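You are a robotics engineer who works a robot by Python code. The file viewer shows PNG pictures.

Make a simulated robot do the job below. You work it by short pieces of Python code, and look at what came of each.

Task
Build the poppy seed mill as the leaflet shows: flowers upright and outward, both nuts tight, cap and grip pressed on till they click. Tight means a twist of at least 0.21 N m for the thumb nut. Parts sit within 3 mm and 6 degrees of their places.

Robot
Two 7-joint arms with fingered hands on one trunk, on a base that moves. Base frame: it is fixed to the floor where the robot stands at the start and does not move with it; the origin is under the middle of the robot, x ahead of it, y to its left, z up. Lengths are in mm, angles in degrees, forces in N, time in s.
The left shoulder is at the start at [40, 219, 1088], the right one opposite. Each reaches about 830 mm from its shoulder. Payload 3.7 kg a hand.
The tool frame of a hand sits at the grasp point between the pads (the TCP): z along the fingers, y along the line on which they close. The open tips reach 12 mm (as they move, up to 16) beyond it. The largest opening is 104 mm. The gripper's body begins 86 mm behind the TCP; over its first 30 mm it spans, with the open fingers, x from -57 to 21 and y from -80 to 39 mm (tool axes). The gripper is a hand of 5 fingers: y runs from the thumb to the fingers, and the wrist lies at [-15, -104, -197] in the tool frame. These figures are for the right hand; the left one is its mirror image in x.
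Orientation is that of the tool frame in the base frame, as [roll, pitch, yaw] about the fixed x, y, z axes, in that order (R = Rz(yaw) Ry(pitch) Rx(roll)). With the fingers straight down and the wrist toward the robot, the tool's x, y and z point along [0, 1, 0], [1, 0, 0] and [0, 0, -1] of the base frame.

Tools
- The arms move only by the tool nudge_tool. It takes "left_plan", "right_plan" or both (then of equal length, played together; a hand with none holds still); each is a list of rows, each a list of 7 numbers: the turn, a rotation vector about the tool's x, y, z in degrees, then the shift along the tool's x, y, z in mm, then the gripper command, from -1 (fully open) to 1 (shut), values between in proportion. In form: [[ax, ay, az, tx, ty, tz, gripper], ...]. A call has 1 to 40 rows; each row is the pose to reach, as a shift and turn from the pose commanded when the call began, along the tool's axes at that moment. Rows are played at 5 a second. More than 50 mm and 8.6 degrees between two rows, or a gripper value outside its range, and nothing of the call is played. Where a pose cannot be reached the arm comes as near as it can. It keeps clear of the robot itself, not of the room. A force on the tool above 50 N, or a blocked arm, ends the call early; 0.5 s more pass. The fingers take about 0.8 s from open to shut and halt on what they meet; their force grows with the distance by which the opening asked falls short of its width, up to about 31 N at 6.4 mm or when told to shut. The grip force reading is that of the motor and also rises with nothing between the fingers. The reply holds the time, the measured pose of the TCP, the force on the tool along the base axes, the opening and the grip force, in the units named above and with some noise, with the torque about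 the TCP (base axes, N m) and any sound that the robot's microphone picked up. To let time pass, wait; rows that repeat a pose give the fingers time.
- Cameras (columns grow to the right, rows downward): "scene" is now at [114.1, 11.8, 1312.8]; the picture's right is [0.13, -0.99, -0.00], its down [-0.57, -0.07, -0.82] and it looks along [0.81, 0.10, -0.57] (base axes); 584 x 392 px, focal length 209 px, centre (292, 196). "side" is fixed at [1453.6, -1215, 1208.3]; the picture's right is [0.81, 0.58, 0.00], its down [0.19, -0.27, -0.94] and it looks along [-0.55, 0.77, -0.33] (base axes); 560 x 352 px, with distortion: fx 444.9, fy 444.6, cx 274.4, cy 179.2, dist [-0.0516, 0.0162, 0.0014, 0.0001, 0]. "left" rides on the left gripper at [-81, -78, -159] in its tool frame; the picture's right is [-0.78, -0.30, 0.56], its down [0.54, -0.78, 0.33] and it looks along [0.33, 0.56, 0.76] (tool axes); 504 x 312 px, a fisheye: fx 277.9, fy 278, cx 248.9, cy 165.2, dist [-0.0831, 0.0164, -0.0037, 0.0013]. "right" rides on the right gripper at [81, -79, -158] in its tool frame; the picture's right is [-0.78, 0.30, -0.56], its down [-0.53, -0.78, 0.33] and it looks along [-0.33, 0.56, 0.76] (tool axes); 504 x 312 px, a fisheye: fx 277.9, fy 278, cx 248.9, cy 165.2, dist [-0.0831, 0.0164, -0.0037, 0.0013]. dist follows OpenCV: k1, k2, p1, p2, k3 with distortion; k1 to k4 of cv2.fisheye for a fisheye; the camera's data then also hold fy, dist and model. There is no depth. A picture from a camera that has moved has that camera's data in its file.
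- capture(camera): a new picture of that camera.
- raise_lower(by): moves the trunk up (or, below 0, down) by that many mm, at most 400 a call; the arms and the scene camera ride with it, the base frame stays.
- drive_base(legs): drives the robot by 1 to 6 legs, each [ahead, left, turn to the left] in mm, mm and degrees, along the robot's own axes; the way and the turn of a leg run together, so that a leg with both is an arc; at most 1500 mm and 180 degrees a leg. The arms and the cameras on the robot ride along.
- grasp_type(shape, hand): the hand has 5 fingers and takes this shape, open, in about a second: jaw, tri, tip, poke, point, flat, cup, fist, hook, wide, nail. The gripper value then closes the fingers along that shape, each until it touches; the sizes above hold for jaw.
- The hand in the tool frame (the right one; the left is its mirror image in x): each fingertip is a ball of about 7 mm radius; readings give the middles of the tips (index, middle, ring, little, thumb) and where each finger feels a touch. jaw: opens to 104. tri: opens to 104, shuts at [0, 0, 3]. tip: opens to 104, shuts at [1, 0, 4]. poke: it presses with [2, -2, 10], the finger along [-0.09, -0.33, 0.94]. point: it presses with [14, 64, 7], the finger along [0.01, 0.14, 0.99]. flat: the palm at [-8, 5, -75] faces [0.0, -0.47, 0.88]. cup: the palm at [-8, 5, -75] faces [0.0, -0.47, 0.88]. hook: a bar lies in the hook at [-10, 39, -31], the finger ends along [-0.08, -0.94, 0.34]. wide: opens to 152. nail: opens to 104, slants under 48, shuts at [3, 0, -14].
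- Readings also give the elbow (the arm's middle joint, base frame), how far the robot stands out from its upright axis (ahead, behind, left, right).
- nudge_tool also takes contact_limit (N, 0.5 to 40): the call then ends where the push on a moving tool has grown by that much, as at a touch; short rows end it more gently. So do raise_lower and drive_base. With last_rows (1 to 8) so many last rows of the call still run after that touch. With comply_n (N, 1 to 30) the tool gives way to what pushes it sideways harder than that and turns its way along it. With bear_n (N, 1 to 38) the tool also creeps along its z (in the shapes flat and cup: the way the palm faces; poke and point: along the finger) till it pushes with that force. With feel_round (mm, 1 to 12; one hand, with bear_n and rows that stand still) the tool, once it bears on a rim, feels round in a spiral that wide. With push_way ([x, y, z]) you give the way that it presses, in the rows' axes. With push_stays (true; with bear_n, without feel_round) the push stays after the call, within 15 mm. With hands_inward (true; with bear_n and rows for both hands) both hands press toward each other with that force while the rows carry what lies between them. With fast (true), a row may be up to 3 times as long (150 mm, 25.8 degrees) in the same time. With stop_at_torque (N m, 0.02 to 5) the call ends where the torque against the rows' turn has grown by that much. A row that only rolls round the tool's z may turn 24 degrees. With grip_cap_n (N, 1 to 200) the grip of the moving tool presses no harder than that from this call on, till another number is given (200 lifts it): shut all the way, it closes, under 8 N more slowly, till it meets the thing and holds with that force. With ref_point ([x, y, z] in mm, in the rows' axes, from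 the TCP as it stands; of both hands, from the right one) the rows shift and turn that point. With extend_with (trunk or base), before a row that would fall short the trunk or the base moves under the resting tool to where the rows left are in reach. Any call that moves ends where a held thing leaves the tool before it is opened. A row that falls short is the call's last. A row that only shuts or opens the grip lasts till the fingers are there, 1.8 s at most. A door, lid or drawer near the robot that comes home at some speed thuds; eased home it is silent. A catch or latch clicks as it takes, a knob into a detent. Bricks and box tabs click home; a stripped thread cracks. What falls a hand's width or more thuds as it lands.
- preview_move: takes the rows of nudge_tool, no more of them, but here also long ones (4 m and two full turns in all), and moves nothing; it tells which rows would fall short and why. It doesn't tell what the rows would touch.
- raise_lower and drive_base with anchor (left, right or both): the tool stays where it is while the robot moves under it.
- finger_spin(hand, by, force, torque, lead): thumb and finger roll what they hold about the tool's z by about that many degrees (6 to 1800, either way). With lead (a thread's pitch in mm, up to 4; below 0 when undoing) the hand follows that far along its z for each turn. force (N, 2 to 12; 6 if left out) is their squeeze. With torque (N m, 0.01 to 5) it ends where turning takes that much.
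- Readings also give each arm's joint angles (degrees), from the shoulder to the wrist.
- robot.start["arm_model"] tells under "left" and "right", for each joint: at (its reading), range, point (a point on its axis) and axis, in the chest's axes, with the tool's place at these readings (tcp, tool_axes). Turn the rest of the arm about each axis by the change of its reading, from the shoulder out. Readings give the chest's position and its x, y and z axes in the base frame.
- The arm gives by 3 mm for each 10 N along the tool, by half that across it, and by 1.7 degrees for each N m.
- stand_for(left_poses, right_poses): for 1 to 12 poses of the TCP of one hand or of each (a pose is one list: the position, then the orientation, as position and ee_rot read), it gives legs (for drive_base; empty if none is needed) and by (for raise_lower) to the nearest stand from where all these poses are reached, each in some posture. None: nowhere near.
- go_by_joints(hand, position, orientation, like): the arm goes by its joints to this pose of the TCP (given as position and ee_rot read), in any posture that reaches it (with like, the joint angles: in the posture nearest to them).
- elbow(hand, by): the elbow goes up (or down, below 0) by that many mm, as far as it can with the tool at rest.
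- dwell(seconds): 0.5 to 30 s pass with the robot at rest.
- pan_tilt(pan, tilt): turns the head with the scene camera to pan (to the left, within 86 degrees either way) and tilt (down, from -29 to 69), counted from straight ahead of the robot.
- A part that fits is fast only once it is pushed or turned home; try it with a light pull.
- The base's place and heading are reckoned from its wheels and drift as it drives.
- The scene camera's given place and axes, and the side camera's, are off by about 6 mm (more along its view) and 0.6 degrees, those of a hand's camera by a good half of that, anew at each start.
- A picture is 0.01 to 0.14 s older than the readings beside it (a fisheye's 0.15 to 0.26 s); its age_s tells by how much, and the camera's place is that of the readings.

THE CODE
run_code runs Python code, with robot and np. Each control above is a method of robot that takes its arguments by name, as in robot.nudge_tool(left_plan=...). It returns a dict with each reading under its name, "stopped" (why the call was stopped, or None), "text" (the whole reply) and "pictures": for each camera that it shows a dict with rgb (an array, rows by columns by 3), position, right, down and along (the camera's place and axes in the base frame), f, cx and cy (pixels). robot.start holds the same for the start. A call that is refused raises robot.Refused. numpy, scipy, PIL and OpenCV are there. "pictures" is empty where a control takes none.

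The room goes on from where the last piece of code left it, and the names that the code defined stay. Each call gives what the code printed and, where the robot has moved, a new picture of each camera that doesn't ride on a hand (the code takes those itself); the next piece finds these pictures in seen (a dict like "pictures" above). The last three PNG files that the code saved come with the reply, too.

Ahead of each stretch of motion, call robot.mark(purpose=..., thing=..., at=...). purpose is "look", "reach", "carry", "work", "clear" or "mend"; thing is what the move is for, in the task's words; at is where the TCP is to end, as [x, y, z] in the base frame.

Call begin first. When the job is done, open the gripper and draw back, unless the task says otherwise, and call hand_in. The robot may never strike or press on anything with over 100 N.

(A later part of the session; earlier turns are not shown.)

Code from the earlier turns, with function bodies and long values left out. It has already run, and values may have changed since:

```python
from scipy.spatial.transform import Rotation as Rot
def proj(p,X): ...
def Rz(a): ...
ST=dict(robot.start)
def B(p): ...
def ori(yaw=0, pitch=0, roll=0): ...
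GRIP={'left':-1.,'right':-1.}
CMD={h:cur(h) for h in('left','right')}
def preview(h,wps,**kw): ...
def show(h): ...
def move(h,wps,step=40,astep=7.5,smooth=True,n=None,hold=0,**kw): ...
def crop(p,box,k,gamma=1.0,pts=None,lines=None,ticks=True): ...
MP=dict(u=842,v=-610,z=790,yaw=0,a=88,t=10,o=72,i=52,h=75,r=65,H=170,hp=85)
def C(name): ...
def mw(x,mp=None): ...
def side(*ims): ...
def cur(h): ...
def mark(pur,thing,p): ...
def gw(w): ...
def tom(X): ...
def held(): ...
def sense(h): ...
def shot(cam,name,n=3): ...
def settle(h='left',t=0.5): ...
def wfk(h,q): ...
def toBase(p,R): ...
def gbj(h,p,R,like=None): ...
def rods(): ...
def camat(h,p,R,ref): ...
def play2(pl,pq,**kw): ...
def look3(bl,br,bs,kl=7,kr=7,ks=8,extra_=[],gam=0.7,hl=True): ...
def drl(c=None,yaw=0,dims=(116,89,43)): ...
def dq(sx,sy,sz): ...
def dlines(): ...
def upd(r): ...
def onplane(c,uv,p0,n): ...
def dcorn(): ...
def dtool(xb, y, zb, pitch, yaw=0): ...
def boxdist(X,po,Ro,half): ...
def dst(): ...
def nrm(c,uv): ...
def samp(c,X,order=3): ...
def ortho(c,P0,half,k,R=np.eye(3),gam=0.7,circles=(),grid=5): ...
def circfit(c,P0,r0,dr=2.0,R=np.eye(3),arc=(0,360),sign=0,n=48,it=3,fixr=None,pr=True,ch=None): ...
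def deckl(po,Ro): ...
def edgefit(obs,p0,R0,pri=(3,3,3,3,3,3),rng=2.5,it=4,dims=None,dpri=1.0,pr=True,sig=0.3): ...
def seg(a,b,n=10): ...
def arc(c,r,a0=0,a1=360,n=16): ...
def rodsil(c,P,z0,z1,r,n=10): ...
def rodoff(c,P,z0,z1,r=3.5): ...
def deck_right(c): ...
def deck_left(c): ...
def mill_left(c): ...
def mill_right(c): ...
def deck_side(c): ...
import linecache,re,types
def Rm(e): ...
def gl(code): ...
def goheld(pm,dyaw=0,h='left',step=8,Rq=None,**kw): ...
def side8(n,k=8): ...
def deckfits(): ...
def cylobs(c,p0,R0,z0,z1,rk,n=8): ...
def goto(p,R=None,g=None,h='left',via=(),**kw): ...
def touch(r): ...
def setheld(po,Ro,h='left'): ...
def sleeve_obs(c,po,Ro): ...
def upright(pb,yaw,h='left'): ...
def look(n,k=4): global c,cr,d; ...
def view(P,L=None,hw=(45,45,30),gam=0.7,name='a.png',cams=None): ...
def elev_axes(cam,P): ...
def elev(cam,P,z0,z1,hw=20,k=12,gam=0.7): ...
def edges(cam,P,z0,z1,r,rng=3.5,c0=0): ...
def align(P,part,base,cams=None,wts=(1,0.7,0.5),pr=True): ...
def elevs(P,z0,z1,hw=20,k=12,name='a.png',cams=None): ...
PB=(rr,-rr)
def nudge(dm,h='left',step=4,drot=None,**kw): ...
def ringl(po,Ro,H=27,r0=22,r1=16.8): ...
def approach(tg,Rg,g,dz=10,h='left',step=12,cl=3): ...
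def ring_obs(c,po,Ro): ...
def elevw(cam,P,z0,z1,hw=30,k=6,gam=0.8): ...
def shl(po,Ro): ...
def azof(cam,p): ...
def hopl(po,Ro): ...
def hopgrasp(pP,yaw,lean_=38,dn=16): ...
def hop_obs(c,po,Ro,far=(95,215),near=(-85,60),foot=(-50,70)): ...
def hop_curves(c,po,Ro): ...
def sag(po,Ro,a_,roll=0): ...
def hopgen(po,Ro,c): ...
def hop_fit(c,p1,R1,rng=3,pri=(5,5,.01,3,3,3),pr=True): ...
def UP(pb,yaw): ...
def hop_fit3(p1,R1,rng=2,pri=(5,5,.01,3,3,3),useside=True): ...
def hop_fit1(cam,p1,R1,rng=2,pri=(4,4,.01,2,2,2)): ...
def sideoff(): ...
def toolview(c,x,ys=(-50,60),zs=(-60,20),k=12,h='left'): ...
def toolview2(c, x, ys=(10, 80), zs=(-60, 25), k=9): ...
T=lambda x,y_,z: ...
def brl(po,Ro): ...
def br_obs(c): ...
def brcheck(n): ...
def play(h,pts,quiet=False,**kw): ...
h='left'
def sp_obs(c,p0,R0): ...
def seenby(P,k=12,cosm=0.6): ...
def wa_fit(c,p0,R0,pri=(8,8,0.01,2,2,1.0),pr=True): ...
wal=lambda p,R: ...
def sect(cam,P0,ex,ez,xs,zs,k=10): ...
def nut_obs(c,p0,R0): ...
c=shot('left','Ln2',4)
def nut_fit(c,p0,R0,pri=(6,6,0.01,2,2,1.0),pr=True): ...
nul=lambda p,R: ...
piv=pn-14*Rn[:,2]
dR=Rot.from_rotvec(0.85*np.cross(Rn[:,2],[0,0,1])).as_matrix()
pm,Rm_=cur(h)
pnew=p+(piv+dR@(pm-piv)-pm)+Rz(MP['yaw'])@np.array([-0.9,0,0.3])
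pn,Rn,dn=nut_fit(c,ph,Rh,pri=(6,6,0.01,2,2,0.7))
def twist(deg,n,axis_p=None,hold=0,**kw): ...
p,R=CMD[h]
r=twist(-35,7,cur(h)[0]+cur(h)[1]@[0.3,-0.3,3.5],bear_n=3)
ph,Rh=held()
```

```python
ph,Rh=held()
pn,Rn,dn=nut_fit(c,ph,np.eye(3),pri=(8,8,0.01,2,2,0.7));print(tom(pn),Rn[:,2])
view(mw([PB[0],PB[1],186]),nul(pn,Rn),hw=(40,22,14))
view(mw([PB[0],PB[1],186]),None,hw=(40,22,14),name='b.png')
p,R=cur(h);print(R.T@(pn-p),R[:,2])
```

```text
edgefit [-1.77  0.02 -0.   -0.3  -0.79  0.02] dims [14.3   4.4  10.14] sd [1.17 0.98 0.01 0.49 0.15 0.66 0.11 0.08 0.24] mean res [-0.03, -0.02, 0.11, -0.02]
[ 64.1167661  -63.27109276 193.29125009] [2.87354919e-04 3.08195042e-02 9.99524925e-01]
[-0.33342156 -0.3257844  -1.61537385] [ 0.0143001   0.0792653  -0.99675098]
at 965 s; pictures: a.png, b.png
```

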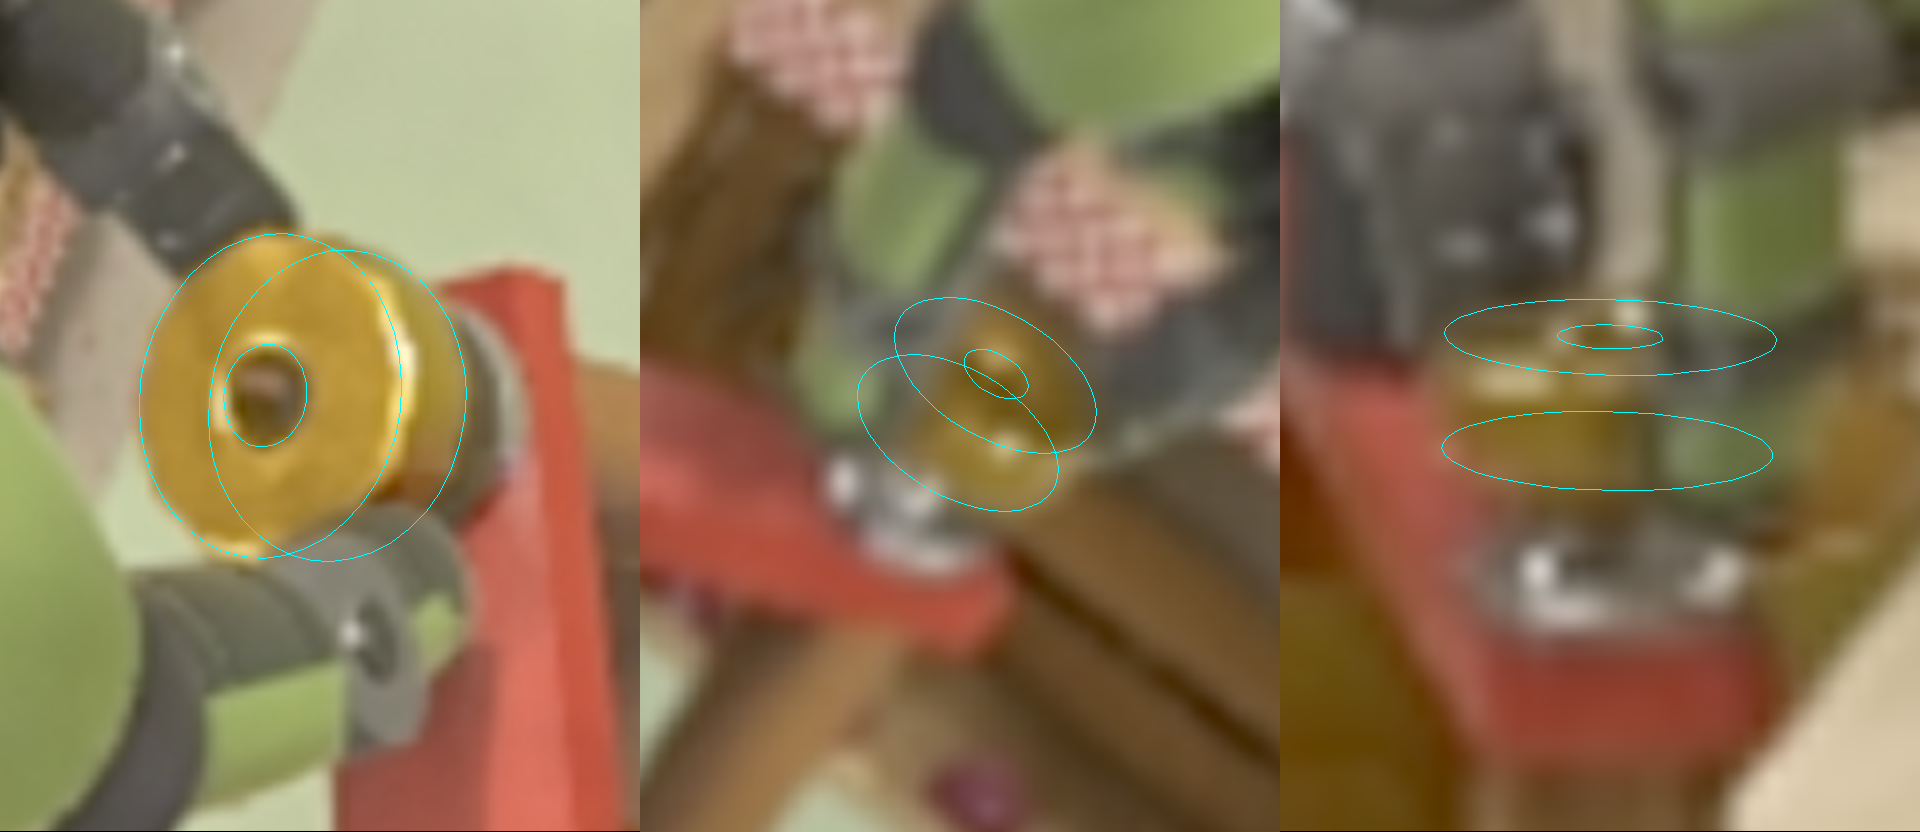

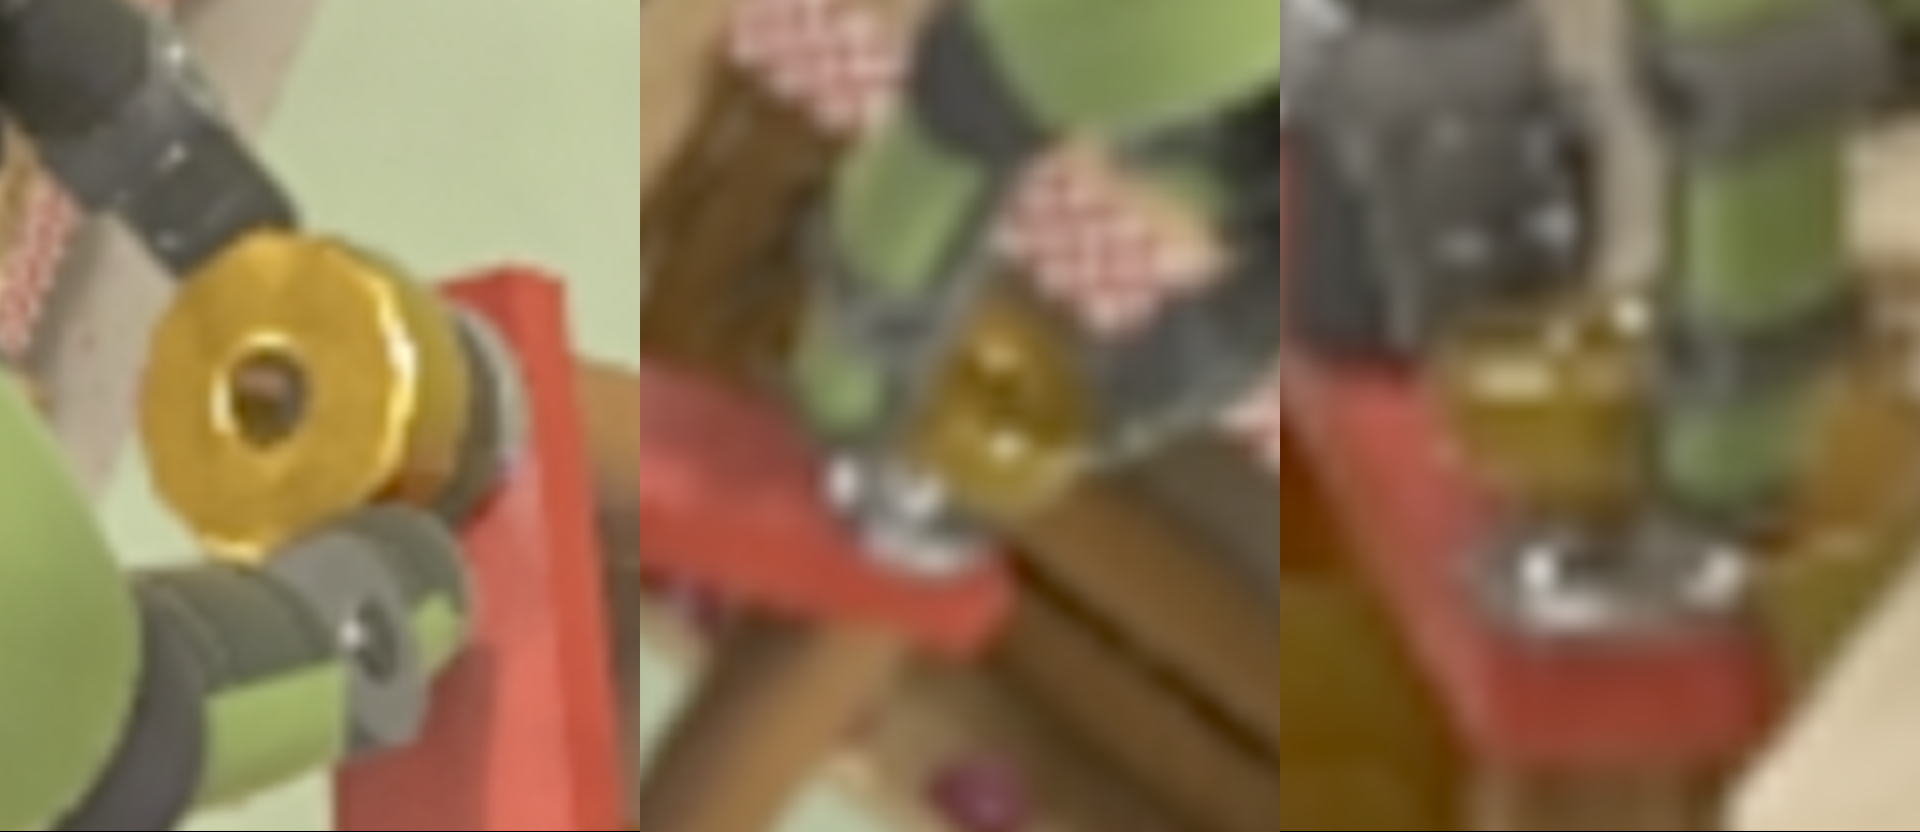

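```python
p,R=CMD[h];pm,Rm_=cur(h)
ctr=pn-[0,0,5];yaw_now=np.degrees(np.arctan2(Rm_[1,1],Rm_[0,1]));print(yaw_now)
Rt=ori(yaw_now);dR=Rt@Rm_.T
r=move(h,[(p+(ctr+dR@(pm-ctr)-pm)+[0,0,0.6],dR@R,1)],n=3)
def spin(by,**kw):
    r=upd(robot.finger_spin(hand='left',by=by,**kw));sense(h);CMD[h]=cur(h)
    GRIP[h]=gw(ST['left_grip_width']);show(h)
    print([l for l in r['text'].split('\n') if not re.match(r'^(left|right|t:|t |chest|base|scene|reach)',l)])
    return r
import re
r=spin(360,lead=1.5,torque=0.26)
print(r['text'])
look('n8');p,R=cur(h)
pn,Rn,dn=nut_fit(c,mw([64.1,-63.3,192]),np.eye(3),pri=(3,3,0.01,1,1,3));print(tom(pn),Rn[:,2],R.T@(pn-p))
elevs(PB,160,225,hw=24,k=12,name='b.png')
```

```text
-37.77738824117007
left t 968.0 pos [ 885.9 -669.1  988.5] err [-0.9 -0.4  0.4] rot err [0.  0.1 0. ] F [ 0.9 -3.2  0.1] T [-0.01 -0.02 -0.02] w 24.9 gf 6.1 q [82.4, 8.4, -76.9, 49.3, 59.5, -60.8, 28.8]
left t 990.5 pos [ 886.5 -668.3  985.6] err [0. 0. 0.] rot err [0. 0. 0.] F [0.1 0.2 0.7] T [ 0.06 -0.04  0.03] w 35.0 gf 0.0 q [82.2, 8.3, -76.9, 49.0, 59.5, -60.7, 28.7]
['trunk travel left (down, up): [-446.0, 25.0]', 'robot x, y, heading: [308.7, -383.9, -13.1]', 'stands out: [740.0, 309.0, 319.0, 577.0]', 'head pan, tilt: [51.9, 49.9]', 'fingers rolled: 359.0', 'strokes: 11']
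t: 990.5
left_position: [988.3, -507.8, 986.7]
left_ee_rot: [-179.6, 0.1, 62.4]
left_wrist_force: [0.1, 0.2, 0.7]
left_wrist_torque: [0.07, -0.03, 0.03]
left_grip_width: 35.0
left_gripper_force: 0.0
left_shape: tip
left_fingertips: [[-1.4, 22.9, 3.8], [7.6, -4.6, -51.9], [24.3, -5.3, -58.8], [37.2, -6.4, -65.5], [2.5, -23.7, 1.5]]
left_joint angles: [82.2, 8.3, -76.9, 49.0, 59.5, -60.7, 28.7]
left_elbow: [707.9, -225.5, 1170.8]
right_position: [711.2, -675.7, 1119.9]
right_ee_rot: [165.1, 0.2, 102.8]
right_wrist_force: [1.1, 0.7, 0.4]
right_wrist_torque: [0.0, -0.02, 0.03]
right_grip_width: 95.6
right_gripper_force: 0.0
right_shape: jaw
right_fingertips: [[5.7, 58.3, 2.7], [-11.9, 59.3, 3.5], [-28.4, 58.9, 0.6], [-43.3, 55.8, -18.3], [-0.3, -58.3, 1.1]]
right_joint angles: [108.6, 69.7, -94.4, 128.5, -109.2, 54.1, -137.7]
right_elbow: [350.5, -913.9, 1250.7]
trunk travel left (down, up): [-446.0, 25.0]
robot x, y, heading: [308.7, -383.9, -13.1]
stands out: [740.0, 309.0, 319.0, 577.0]
chest position: [308.7, -384.3, 1209.1]
chest axes: [[0.9739, -0.2272, -0.0029], [0.2272, 0.9739, 0.0013], [0.0026, -0.0019, 1.0]]
head pan, tilt: [51.9, 49.9]
fingers rolled: 359.0
strokes: 11
edgefit [-0.22 -0.69  0.   -0.17 -0.46 -0.85] dims [14.32  4.26 10.03] sd [1.14 1.05 0.01 0.85 0.16 1.23 0.14 0.09 0.24] mean res [-0.11, 0.06, 0.11, 0.0]
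[ 64.01333709 -63.78652283 191.1452755 ] [-0.01198359  0.00387482  0.99992069] [-1.394008    0.51716813 -1.4979265 ]
at 992 s; pictures: scene, side, b.png
```

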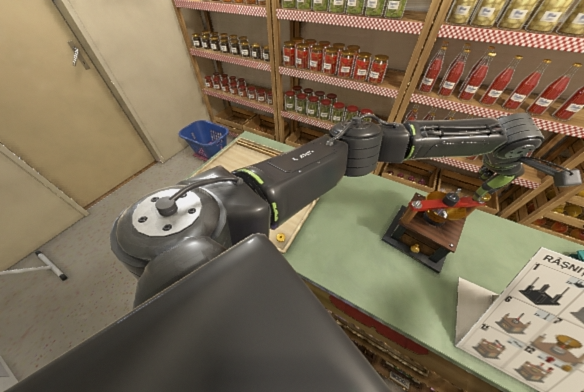

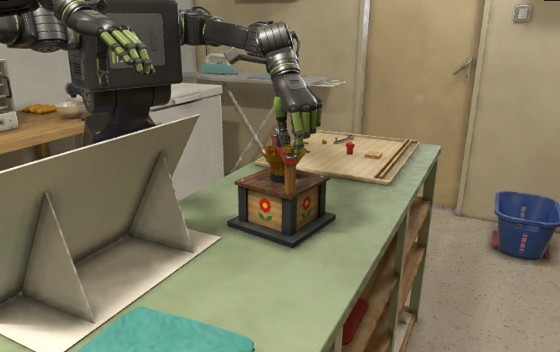

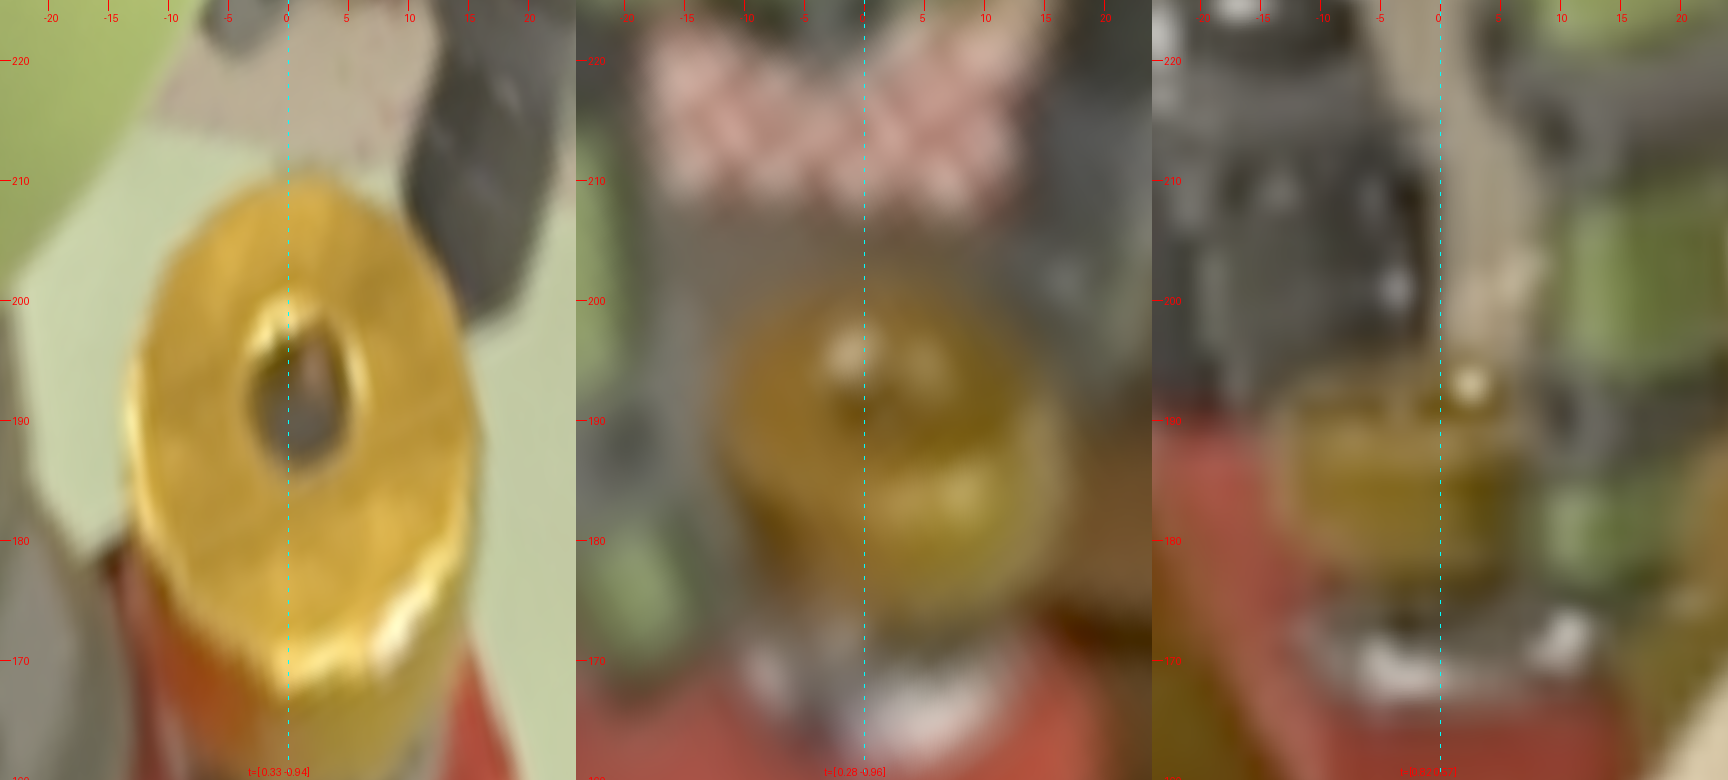

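```python
r=spin(1000,lead=2.0,torque=0.26)
look('n9');p,R=cur(h)
pn,Rn,dn=nut_fit(c,mw([64.1,-63.5,186.5]),np.eye(3),pri=(3,3,0.01,1,1,3));print(tom(pn),Rn[:,2],R.T@(pn-p))
elevs(PB,160,225,hw=24,k=12,name='b.png')
```

```text
left t 1078.1 pos [ 887.2 -668.1  982.4] err [0. 0. 0.] rot err [0. 0. 0.] F [-0.3 -0.  -0.5] T [-0.04  0.04 -0.01] w 30.5 gf 0.0 q [80.1, 3.4, -71.4, 47.1, 43.6, -70.3, 46.7]
['trunk travel left (down, up): [-446.0, 25.0]', 'robot x, y, heading: [308.7, -383.9, -13.1]', 'stands out: [742.0, 311.0, 294.0, 577.0]', 'head pan, tilt: [51.9, 49.9]', 'fingers rolled: 1000.0', 'strokes: 29']
edgefit [-1.41 -5.01  0.   -0.15  0.68  0.16] dims [14.11  4.43 10.1 ] sd [1.33 1.47 0.01 0.79 0.41 1.24 0.15 0.09 0.28] mean res [-0.12, 0.14, 0.19, -0.04]
[ 63.83183909 -62.86223176 186.65846373] [-0.08737844  0.02465325  0.99587009] [-0.90608685 -0.97195357 -0.14909107]
at 1079 s; pictures: scene, side, b.png
```

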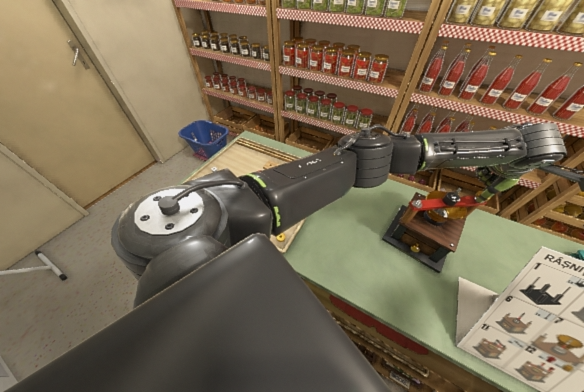

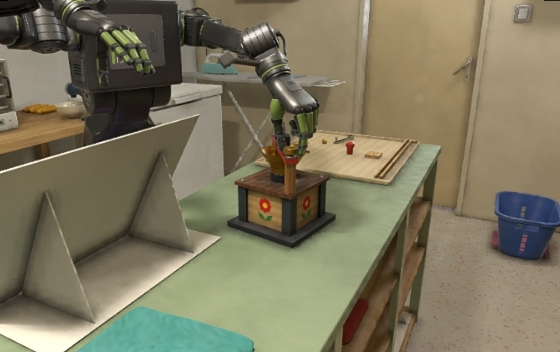

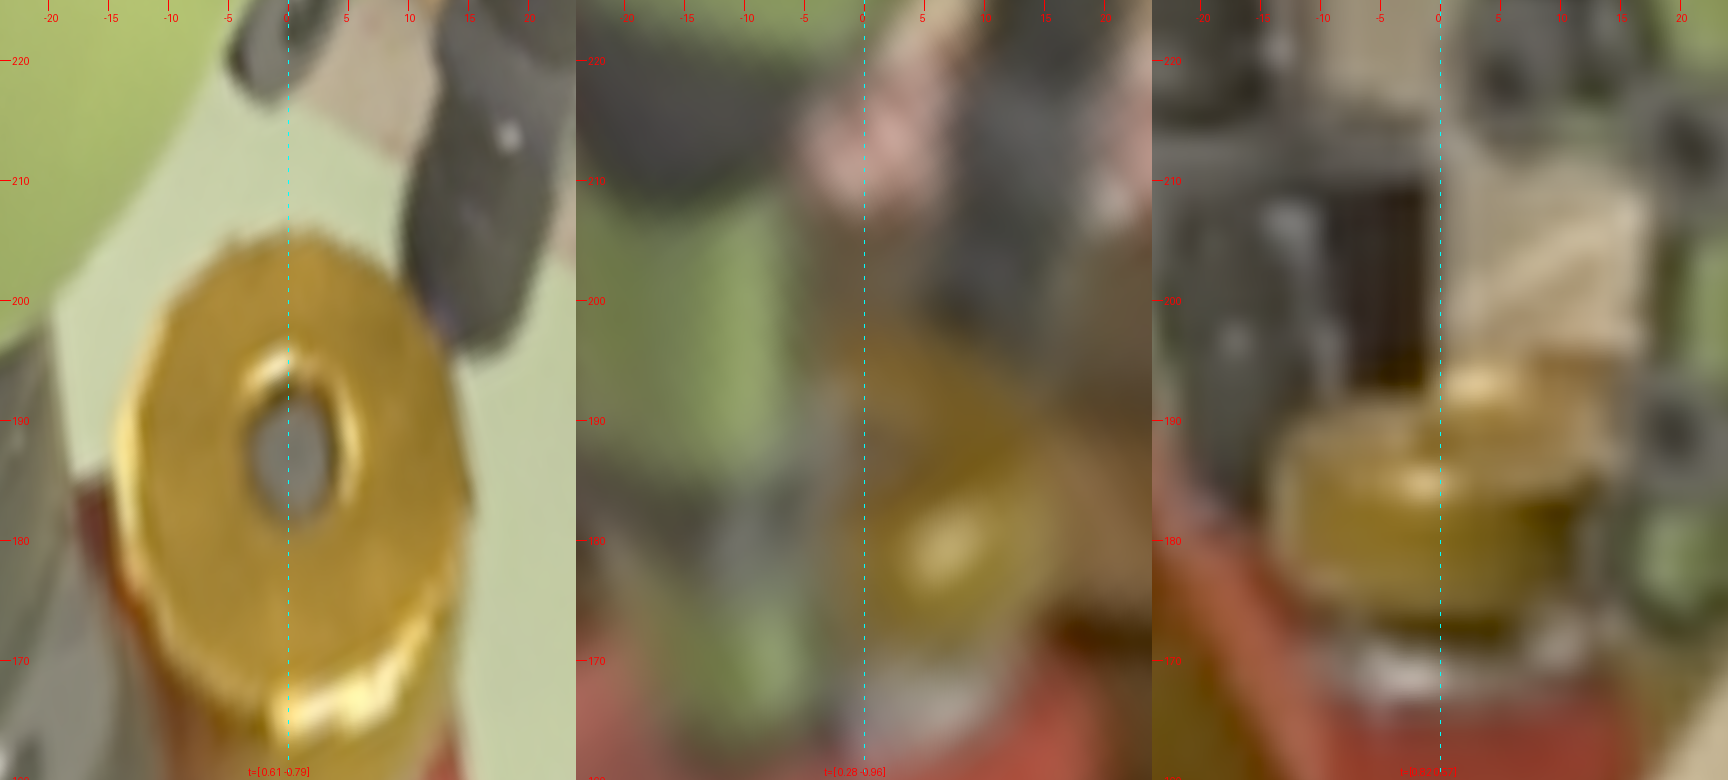

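```python
print(r['text']);print(r['stopped'])
p,R=cur(h);print(np.degrees(np.arctan2(R[1,1],R[0,1])),R[:,2])
d=side8('Dn9b',16)
side(*[elev(C(n),PB,160,205,24,13) for n in ('Dn7','Dn8','Dn9b')]).save('a.png')
```

```text
t: 1078.1
left_position: [989.7, -507.2, 983.2]
left_ee_rot: [-179.8, -1.0, 79.5]
left_wrist_force: [-0.3, -0.1, -0.5]
left_mean force: [-0.18, -0.11, -0.44]
left_wrist_torque: [-0.05, 0.03, -0.01]
left_grip_width: 30.5
left_gripper_force: 0.0
left_shape: tip
left_fingertips: [[0.6, 23.4, 4.1], [8.9, -4.4, -47.5], [25.3, -7.6, -56.0], [35.4, -8.7, -62.1], [-1.1, -23.8, 3.6]]
left_joint angles: [80.1, 3.4, -71.4, 47.1, 43.6, -70.3, 46.7]
left_elbow: [702.9, -251.3, 1158.2]
right_position: [711.1, -675.6, 1119.9]
right_ee_rot: [165.1, 0.2, 102.8]
right_wrist_force: [0.2, 0.7, 0.3]
right_mean force: [-0.07, -0.3, -0.08]
right_wrist_torque: [0.0, 0.02, 0.0]
right_grip_width: 95.6
right_gripper_force: 0.0
right_shape: jaw
right_fingertips: [[5.7, 58.3, 2.7], [-11.9, 59.3, 3.5], [-28.4, 58.9, 0.6], [-43.3, 55.8, -18.3], [-0.3, -58.3, 1.1]]
right_joint angles: [108.9, 69.6, -94.2, 128.4, -108.8, 54.3, -137.8]
right_elbow: [347.9, -914.8, 1248.8]
trunk travel left (down, up): [-446.0, 25.0]
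robot x, y, heading: [308.7, -383.9, -13.1]
stands out: [742.0, 311.0, 294.0, 577.0]
chest position: [309.2, -384.2, 1206.8]
chest axes: [[0.9739, -0.2271, -0.0029], [0.2271, 0.9739, 0.0014], [0.0025, -0.0021, 1.0]]
head pan, tilt: [51.9, 49.9]
fingers rolled: 1000.0
strokes: 29
None
-20.52807545688335 [ 0.00252227  0.01686717 -0.99985456]
at 1082 s; pictures: a.png
```

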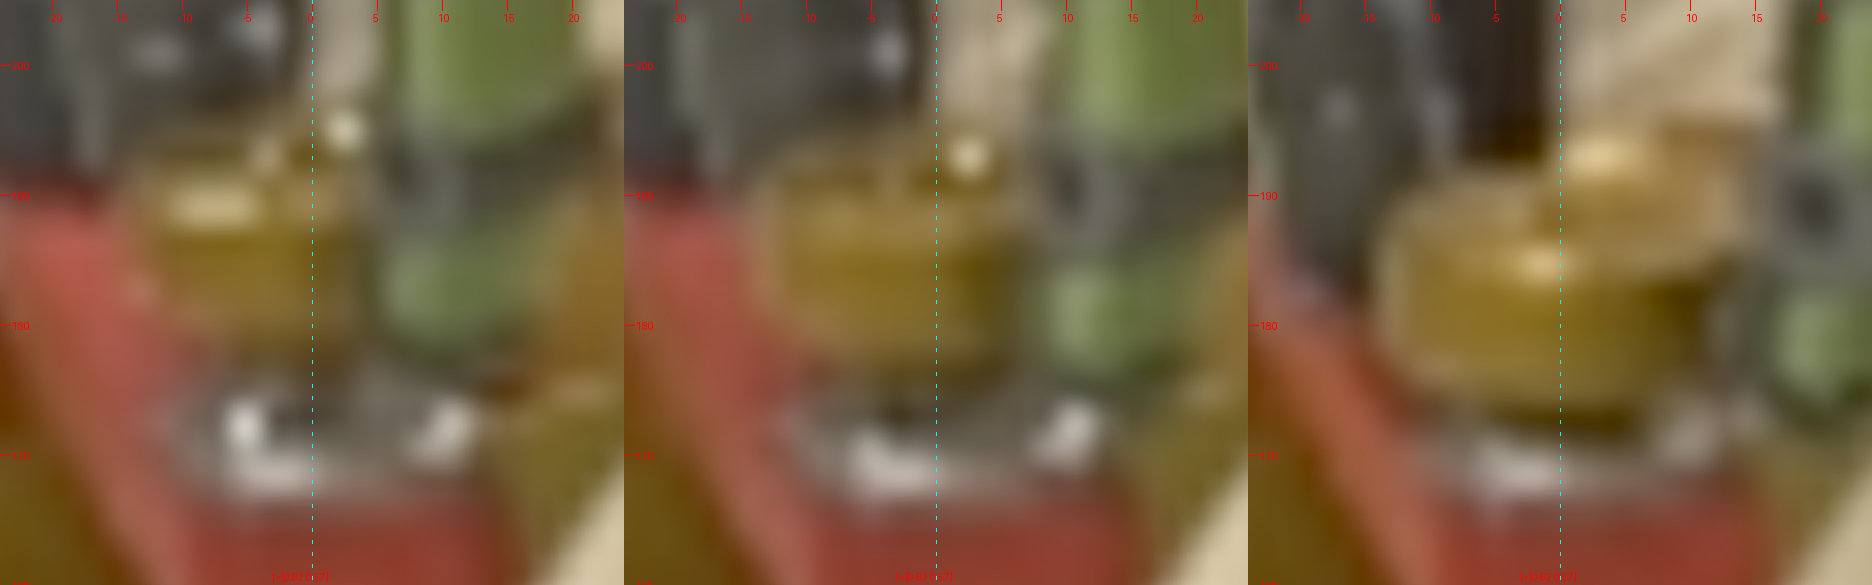

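```python
r=spin(900,lead=1.25,torque=0.26);print(r['stopped'])
look('n10');p,R=cur(h);print(np.degrees(np.arctan2(R[1,1],R[0,1])),R[:,2])
elevs(PB,160,225,hw=24,k=12,name='b.png')
```

```text
left t 1121.4 pos [ 889.6 -668.4  983.7] err [0. 0. 0.] rot err [0. 0. 0.] F [-1.8 -1.1 -0.1] T [-0.04 -0.03  0.05] w 23.4 gf 4.5 q [82.6, -2.1, -52.6, 18.4, 73.7, -64.5, -38.9]
['trunk travel left (down, up): [-444.0, 27.0]', 'robot x, y, heading: [308.6, -383.9, -13.1]', 'stands out: [759.0, 311.0, 280.0, 576.0]', 'head pan, tilt: [51.9, 49.9]', 'fingers rolled: 238.0', 'strokes: 9', 'stopped: the arm has no room for the strokes']
the arm has no room for the strokes
-74.27780710914993 [-0.00542435  0.01375141 -0.99989073]
at 1123 s; pictures: scene, side, b.png
```

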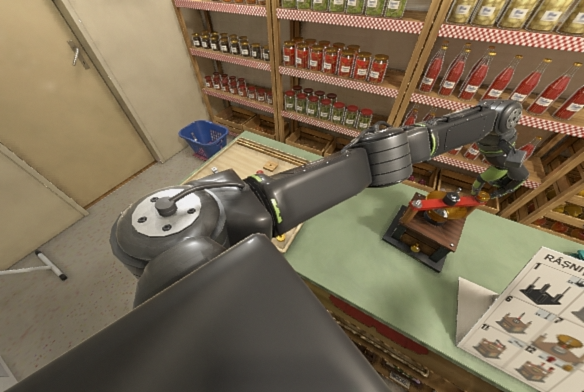

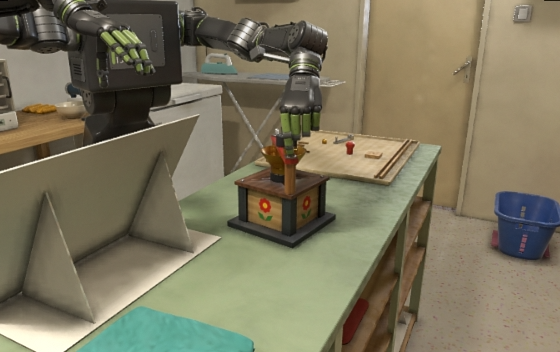

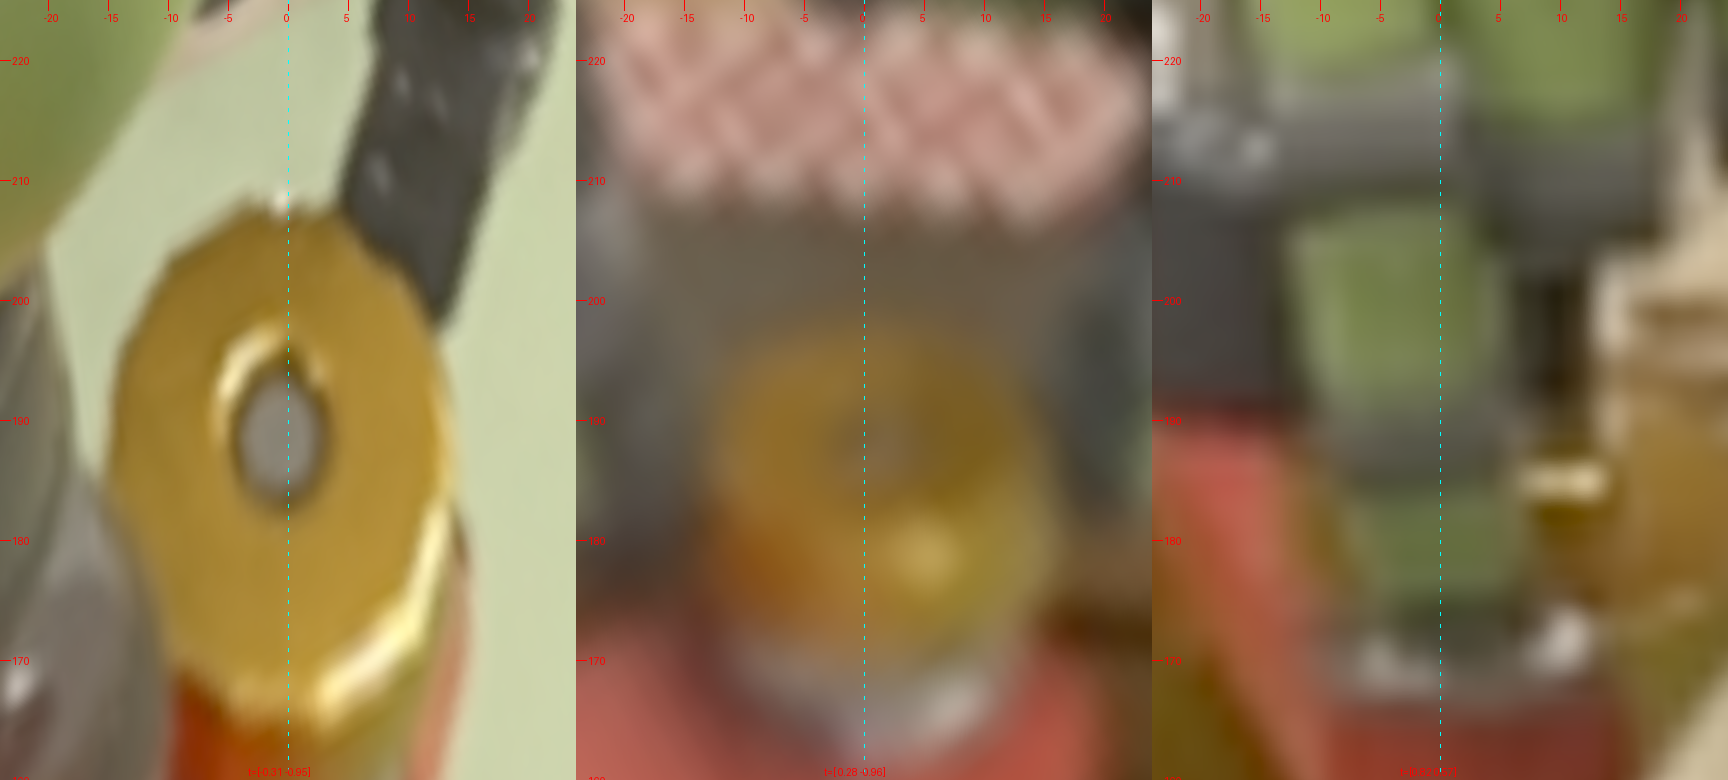

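```python
NB=mw([64.0,-63.0,182.0])
def regrip_turn(yaw,NBc,z=None,w=38):
    p,R=CMD[h];pm,Rm_=cur(h);y0=np.degrees(np.arctan2(Rm_[1,1],Rm_[0,1]));n=max(2,int(abs(yaw-y0)/8+1));pts=[(p,R,gw(w))]*2
    off=p-pm;z=pm[2] if z is None else z
    for t in np.linspace(0,1,n+1)[1:]:
        Rk=ori(y0+(yaw-y0)*t);tg=np.array([NBc[0],NBc[1],z])-Rk@[-0.3,-0.5,0]
        pts.append((pm+(tg-pm)*min(1,2*t)+off,Rk,gw(w)))
    return play(h,pts)
r=regrip_turn(-12,NB,z=981.0)
c=shot('left','Ln11',4);p,R=cur(h)
pn,Rn,dn=nut_fit(c,mw([64.0,-63.0,187.3]),np.eye(3),pri=(1,1,0.01,2,2,0.3));print(tom(pn),R.T@(pn-p),np.array(ST['left_fingertips'])[[0,4]])
u,v=proj(c,pn)
crop(c,(u-50,v-50,u+50,v+50),9,0.7,lines=nul(pn,Rn)).save('a.png')
```

```text
left t 1127.7 pos [ 885.9 -667.3  980.4] err [-0.8  1.2 -0.5] rot err [ 0.1 -0.3  0.2] F [ 0.3  0.1 -0.2] T [-0.02  0.01 -0.03] w 38.0 gf 0.1 q [78.1, 1.3, -67.2, 47.0, 35.6, -75.2, 54.9]
edgefit [ 0.94 -1.32  0.    0.79  0.26  0.03] dims [14.18  4.06 12.35] sd [1.08 1.28 0.01 0.23 0.16 0.3  0.13 0.11 0.52] mean res [-0.04, -0.06, 0.12, -0.03]
[ 64.73128732 -62.59643179 187.32752714] [-1.20738462  1.11934962 -2.62297346] [[ -0.1  26.    4. ]
 [ -0.5 -27.5   3.5]]
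at 1128 s; pictures: scene, side, a.png
```

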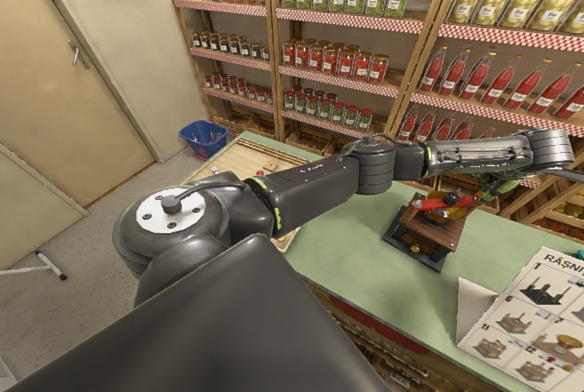

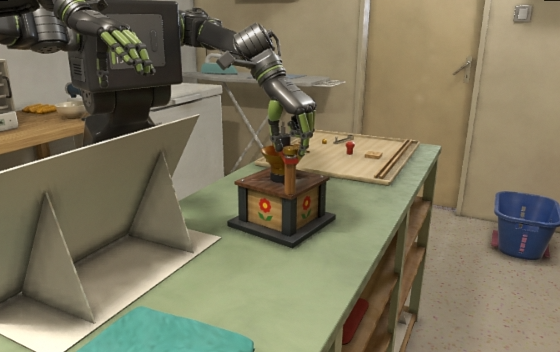

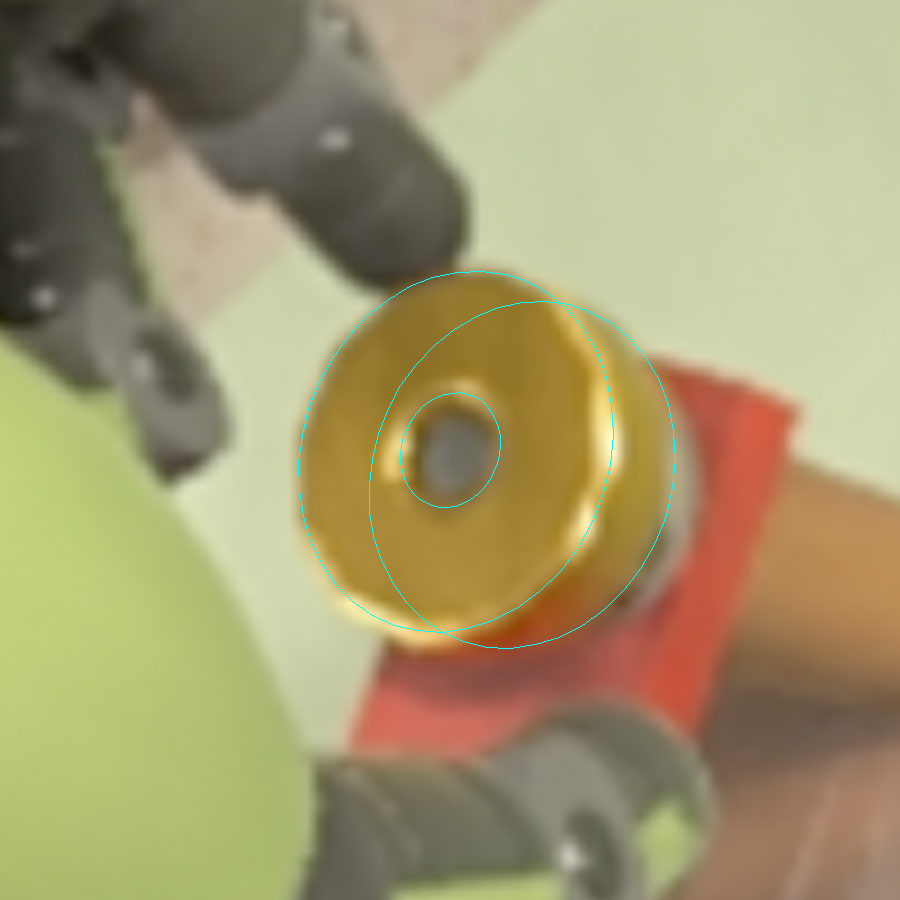

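```python
p,R=CMD[h]
r=play(h,[(p+R@[-0.6,1.3,-0.5],R,1)]*1,grip_cap_n=14);touch(r)
r=settle(h,0.5);show(h);T0=B(ST['left_wrist_torque']);print(r['text'].split('\n')[3:6])
c=shot('left','Ln12',4)
r=twist(-48,16,cur(h)[0]+cur(h)[1]@[-0.3,-0.3,3.5],stop_at_torque=0.26);touch(r)
p,R=cur(h);print(np.degrees(np.arctan2(R[1,1],R[0,1])))
c=shot('left','Ln13',4)
side(*[ortho(C(n),mw([64.3,-63,187.3]),22,18) for n in ('Ln12','Ln13')]).save('a.png')
```

```text
left t 1130.8 pos [ 886.4 -667.7  982.1] err [-1.4  1.7  0.7] rot err [ 0.1 -0.3  0. ] F [ 1.1 -1.2  0.4] T [-0.01  0.   -0.04] w 23.9 gf 0.1 q [78.3, 1.1, -67.1, 46.5, 35.7, -75.0, 54.5]
['left_touch: [[0.8, 14.3, 5.3], -, -, -, [-1.6, -14.4, 3.1]]'] [[0.5, 19.8, 5.3], [8.5, -4.4, -46.8], [0.4, -21.2, 2.9]]
left t 1131.4 pos [ 886.7 -667.5  981.7] err [-1.1  1.9  0.2] rot err [ 0.1 -0.3  0. ] F [ 1.8 -1.4  0.2] T [ 0.01 -0.   -0.02] w 22.0 gf 13.7 q [78.3, 1.1, -67.1, 46.6, 35.7, -75.0, 54.5]
['left_wrist_force: [2.0, -1.1, 0.2]', 'left_mean force: [1.21, -0.58, -0.05]', 'left_wrist_torque: [0.01, 0.0, -0.02]']
left t 1135.3 pos [ 887.9 -669.3  980.7] err [0. 0. 0.] rot err [0. 0. 0.] F [1.3 0.2 0.7] T [-0.03 -0.01  0.27] w 20.8 gf 14.1 q [76.4, 6.1, -63.2, 49.5, 46.4, -65.7, 27.2]
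  | stopped in row 9 (left hand): the torque grew by the amount asked; the commanded pose is now the measured one
['left_touch: [[-0.5, 13.6, 4.8], -, -, -, [-1.8, -14.1, 3.4]]'] [[0.7, 18.1, 3.8], [8.5, -2.5, -57.7], [-3.5, -19.6, 2.7]]
-35.981019037099855
at 1136 s; pictures: scene, side, a.png
```

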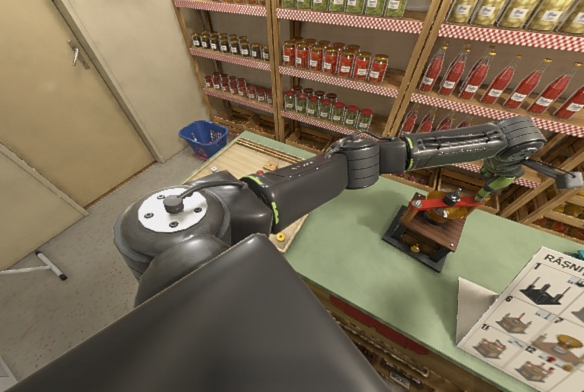

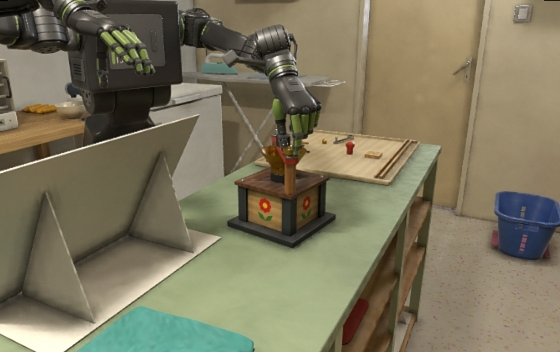

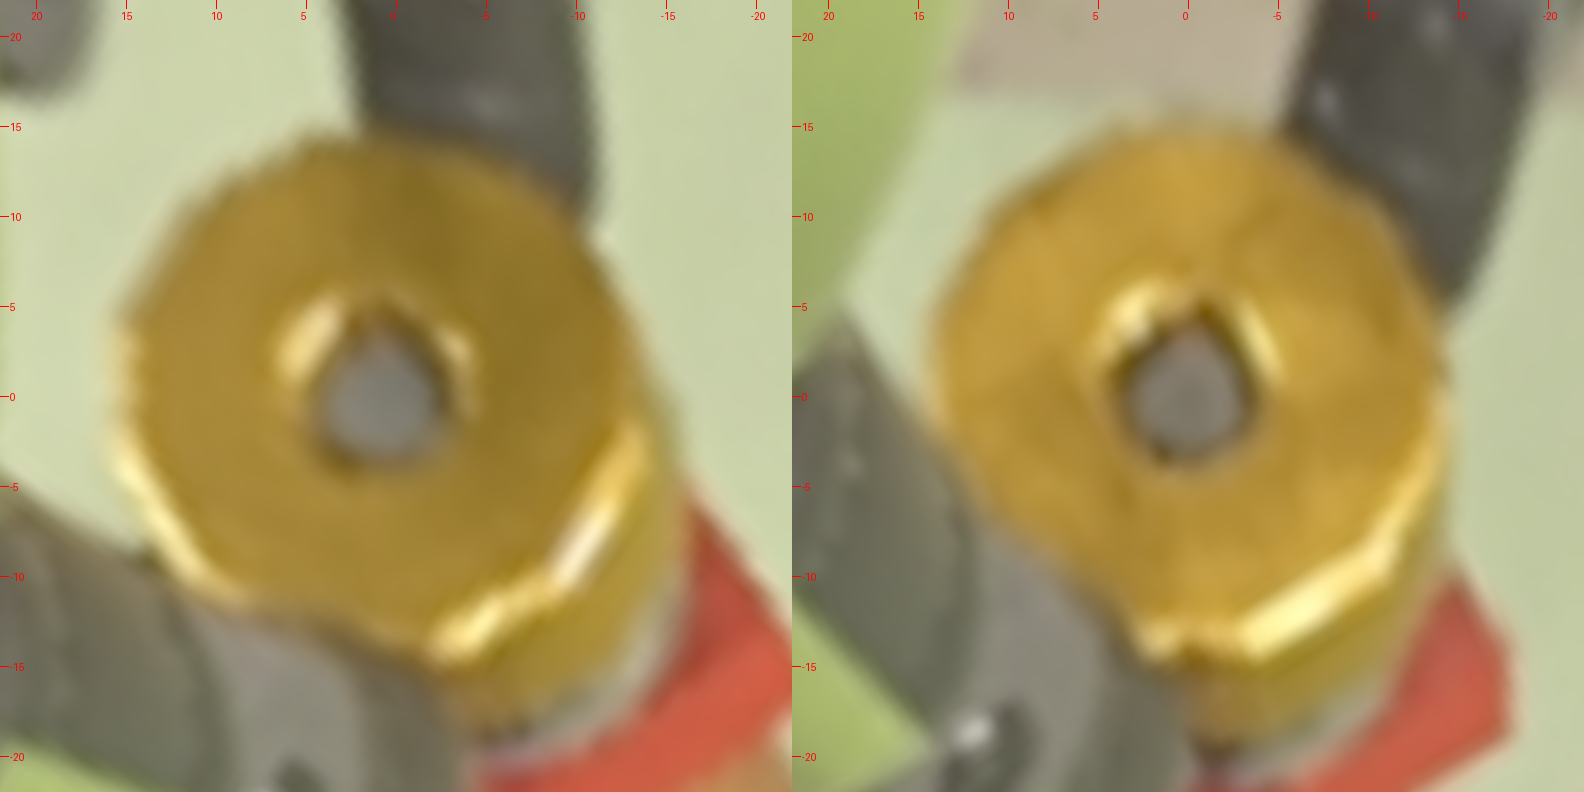

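```python
def meanT(n=8):
    T=[];F=[]
    for i in range(n):
        r=upd(robot.capture(camera='left'));T.append(B(ST['left_wrist_torque']));F.append(B(ST['left_wrist_force']))
    print('T',np.mean(T,0).round(3),'sd',np.std(T,0).round(3),'F',np.mean(F,0).round(2),'t',ST['t']);return np.mean(T,0),np.mean(F,0)
meanT(10)
```

```text
T [-0.033 -0.015  0.27 ] sd [0. 0. 0.] F [1.35 0.18 0.7 ] t 1135.3
at 1138 s; pictures: none, as the robot has not moved
```

```python
def meanT(n=5):
    T=[];F=[]
    for i in range(n):
        r=settle(h,0.5);T.append(B(ST['left_wrist_torque']));F.append(B(ST['left_wrist_force']))
    print('T',np.mean(T,0).round(3),'all z',np.array(T)[:,2].round(2),'F',np.mean(F,0).round(2),'t',ST['t']);return np.mean(T,0),np.mean(F,0)
meanT(3)
```

```text
T [ 0.003 -0.004  0.28 ] all z [0.28 0.28 0.28] F [-0.86 -1.07  0.67] t 1142.1
at 1142 s; pictures: scene, side
```

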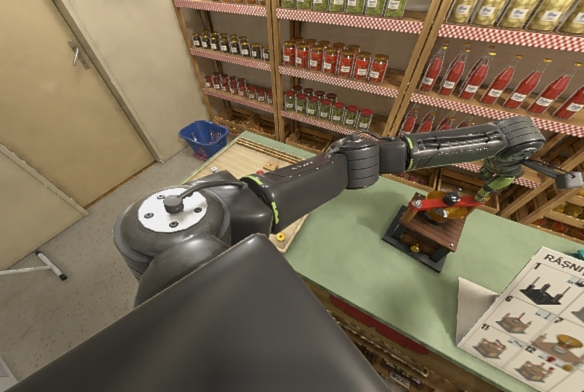

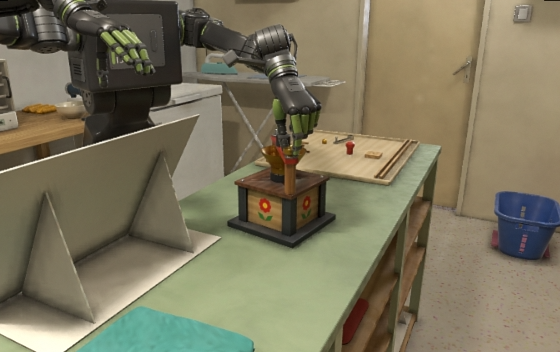

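```python
p,R=CMD[h]
mark('clear','thumb nut',p+[0,0,65])
r=move(h,[(p,R,gw(42))],n=2,quiet=True)
r=move(h,[(p+[0,0,45],R,gw(42))],step=12,quiet=True)
look('n14',6)
elevs(PB,155,205,hw=24,k=13,name='b.png')
N1=np.array([605.05,-196.6,801.]);Rg=ori(-45)
mark('reach','thumb nut',N1)
wps=[(np.array([880,-650,1052.]),R,gw(42)),(np.array([850,-450,1052.]),ori(-38),gw(42)),(np.array([760,-290,975.]),ori(-42),gw(42)),(np.array([650,-210,885.]),Rg,gw(42)),(N1+[0,0,35],Rg,gw(42))]
preview(h,wps,step=35)
```

```text
20 rows: every row is in reach
left fingertips at the last pose, as now bent (base frame): [[657.0, -106.0, 833.0], [634.0, -80.0, 884.0], [642.0, -65.0, 892.0], [647.0, -55.0, 899.0], [609.0, -72.0, 834.0]]
at 1147 s; pictures: scene, side, b.png
```

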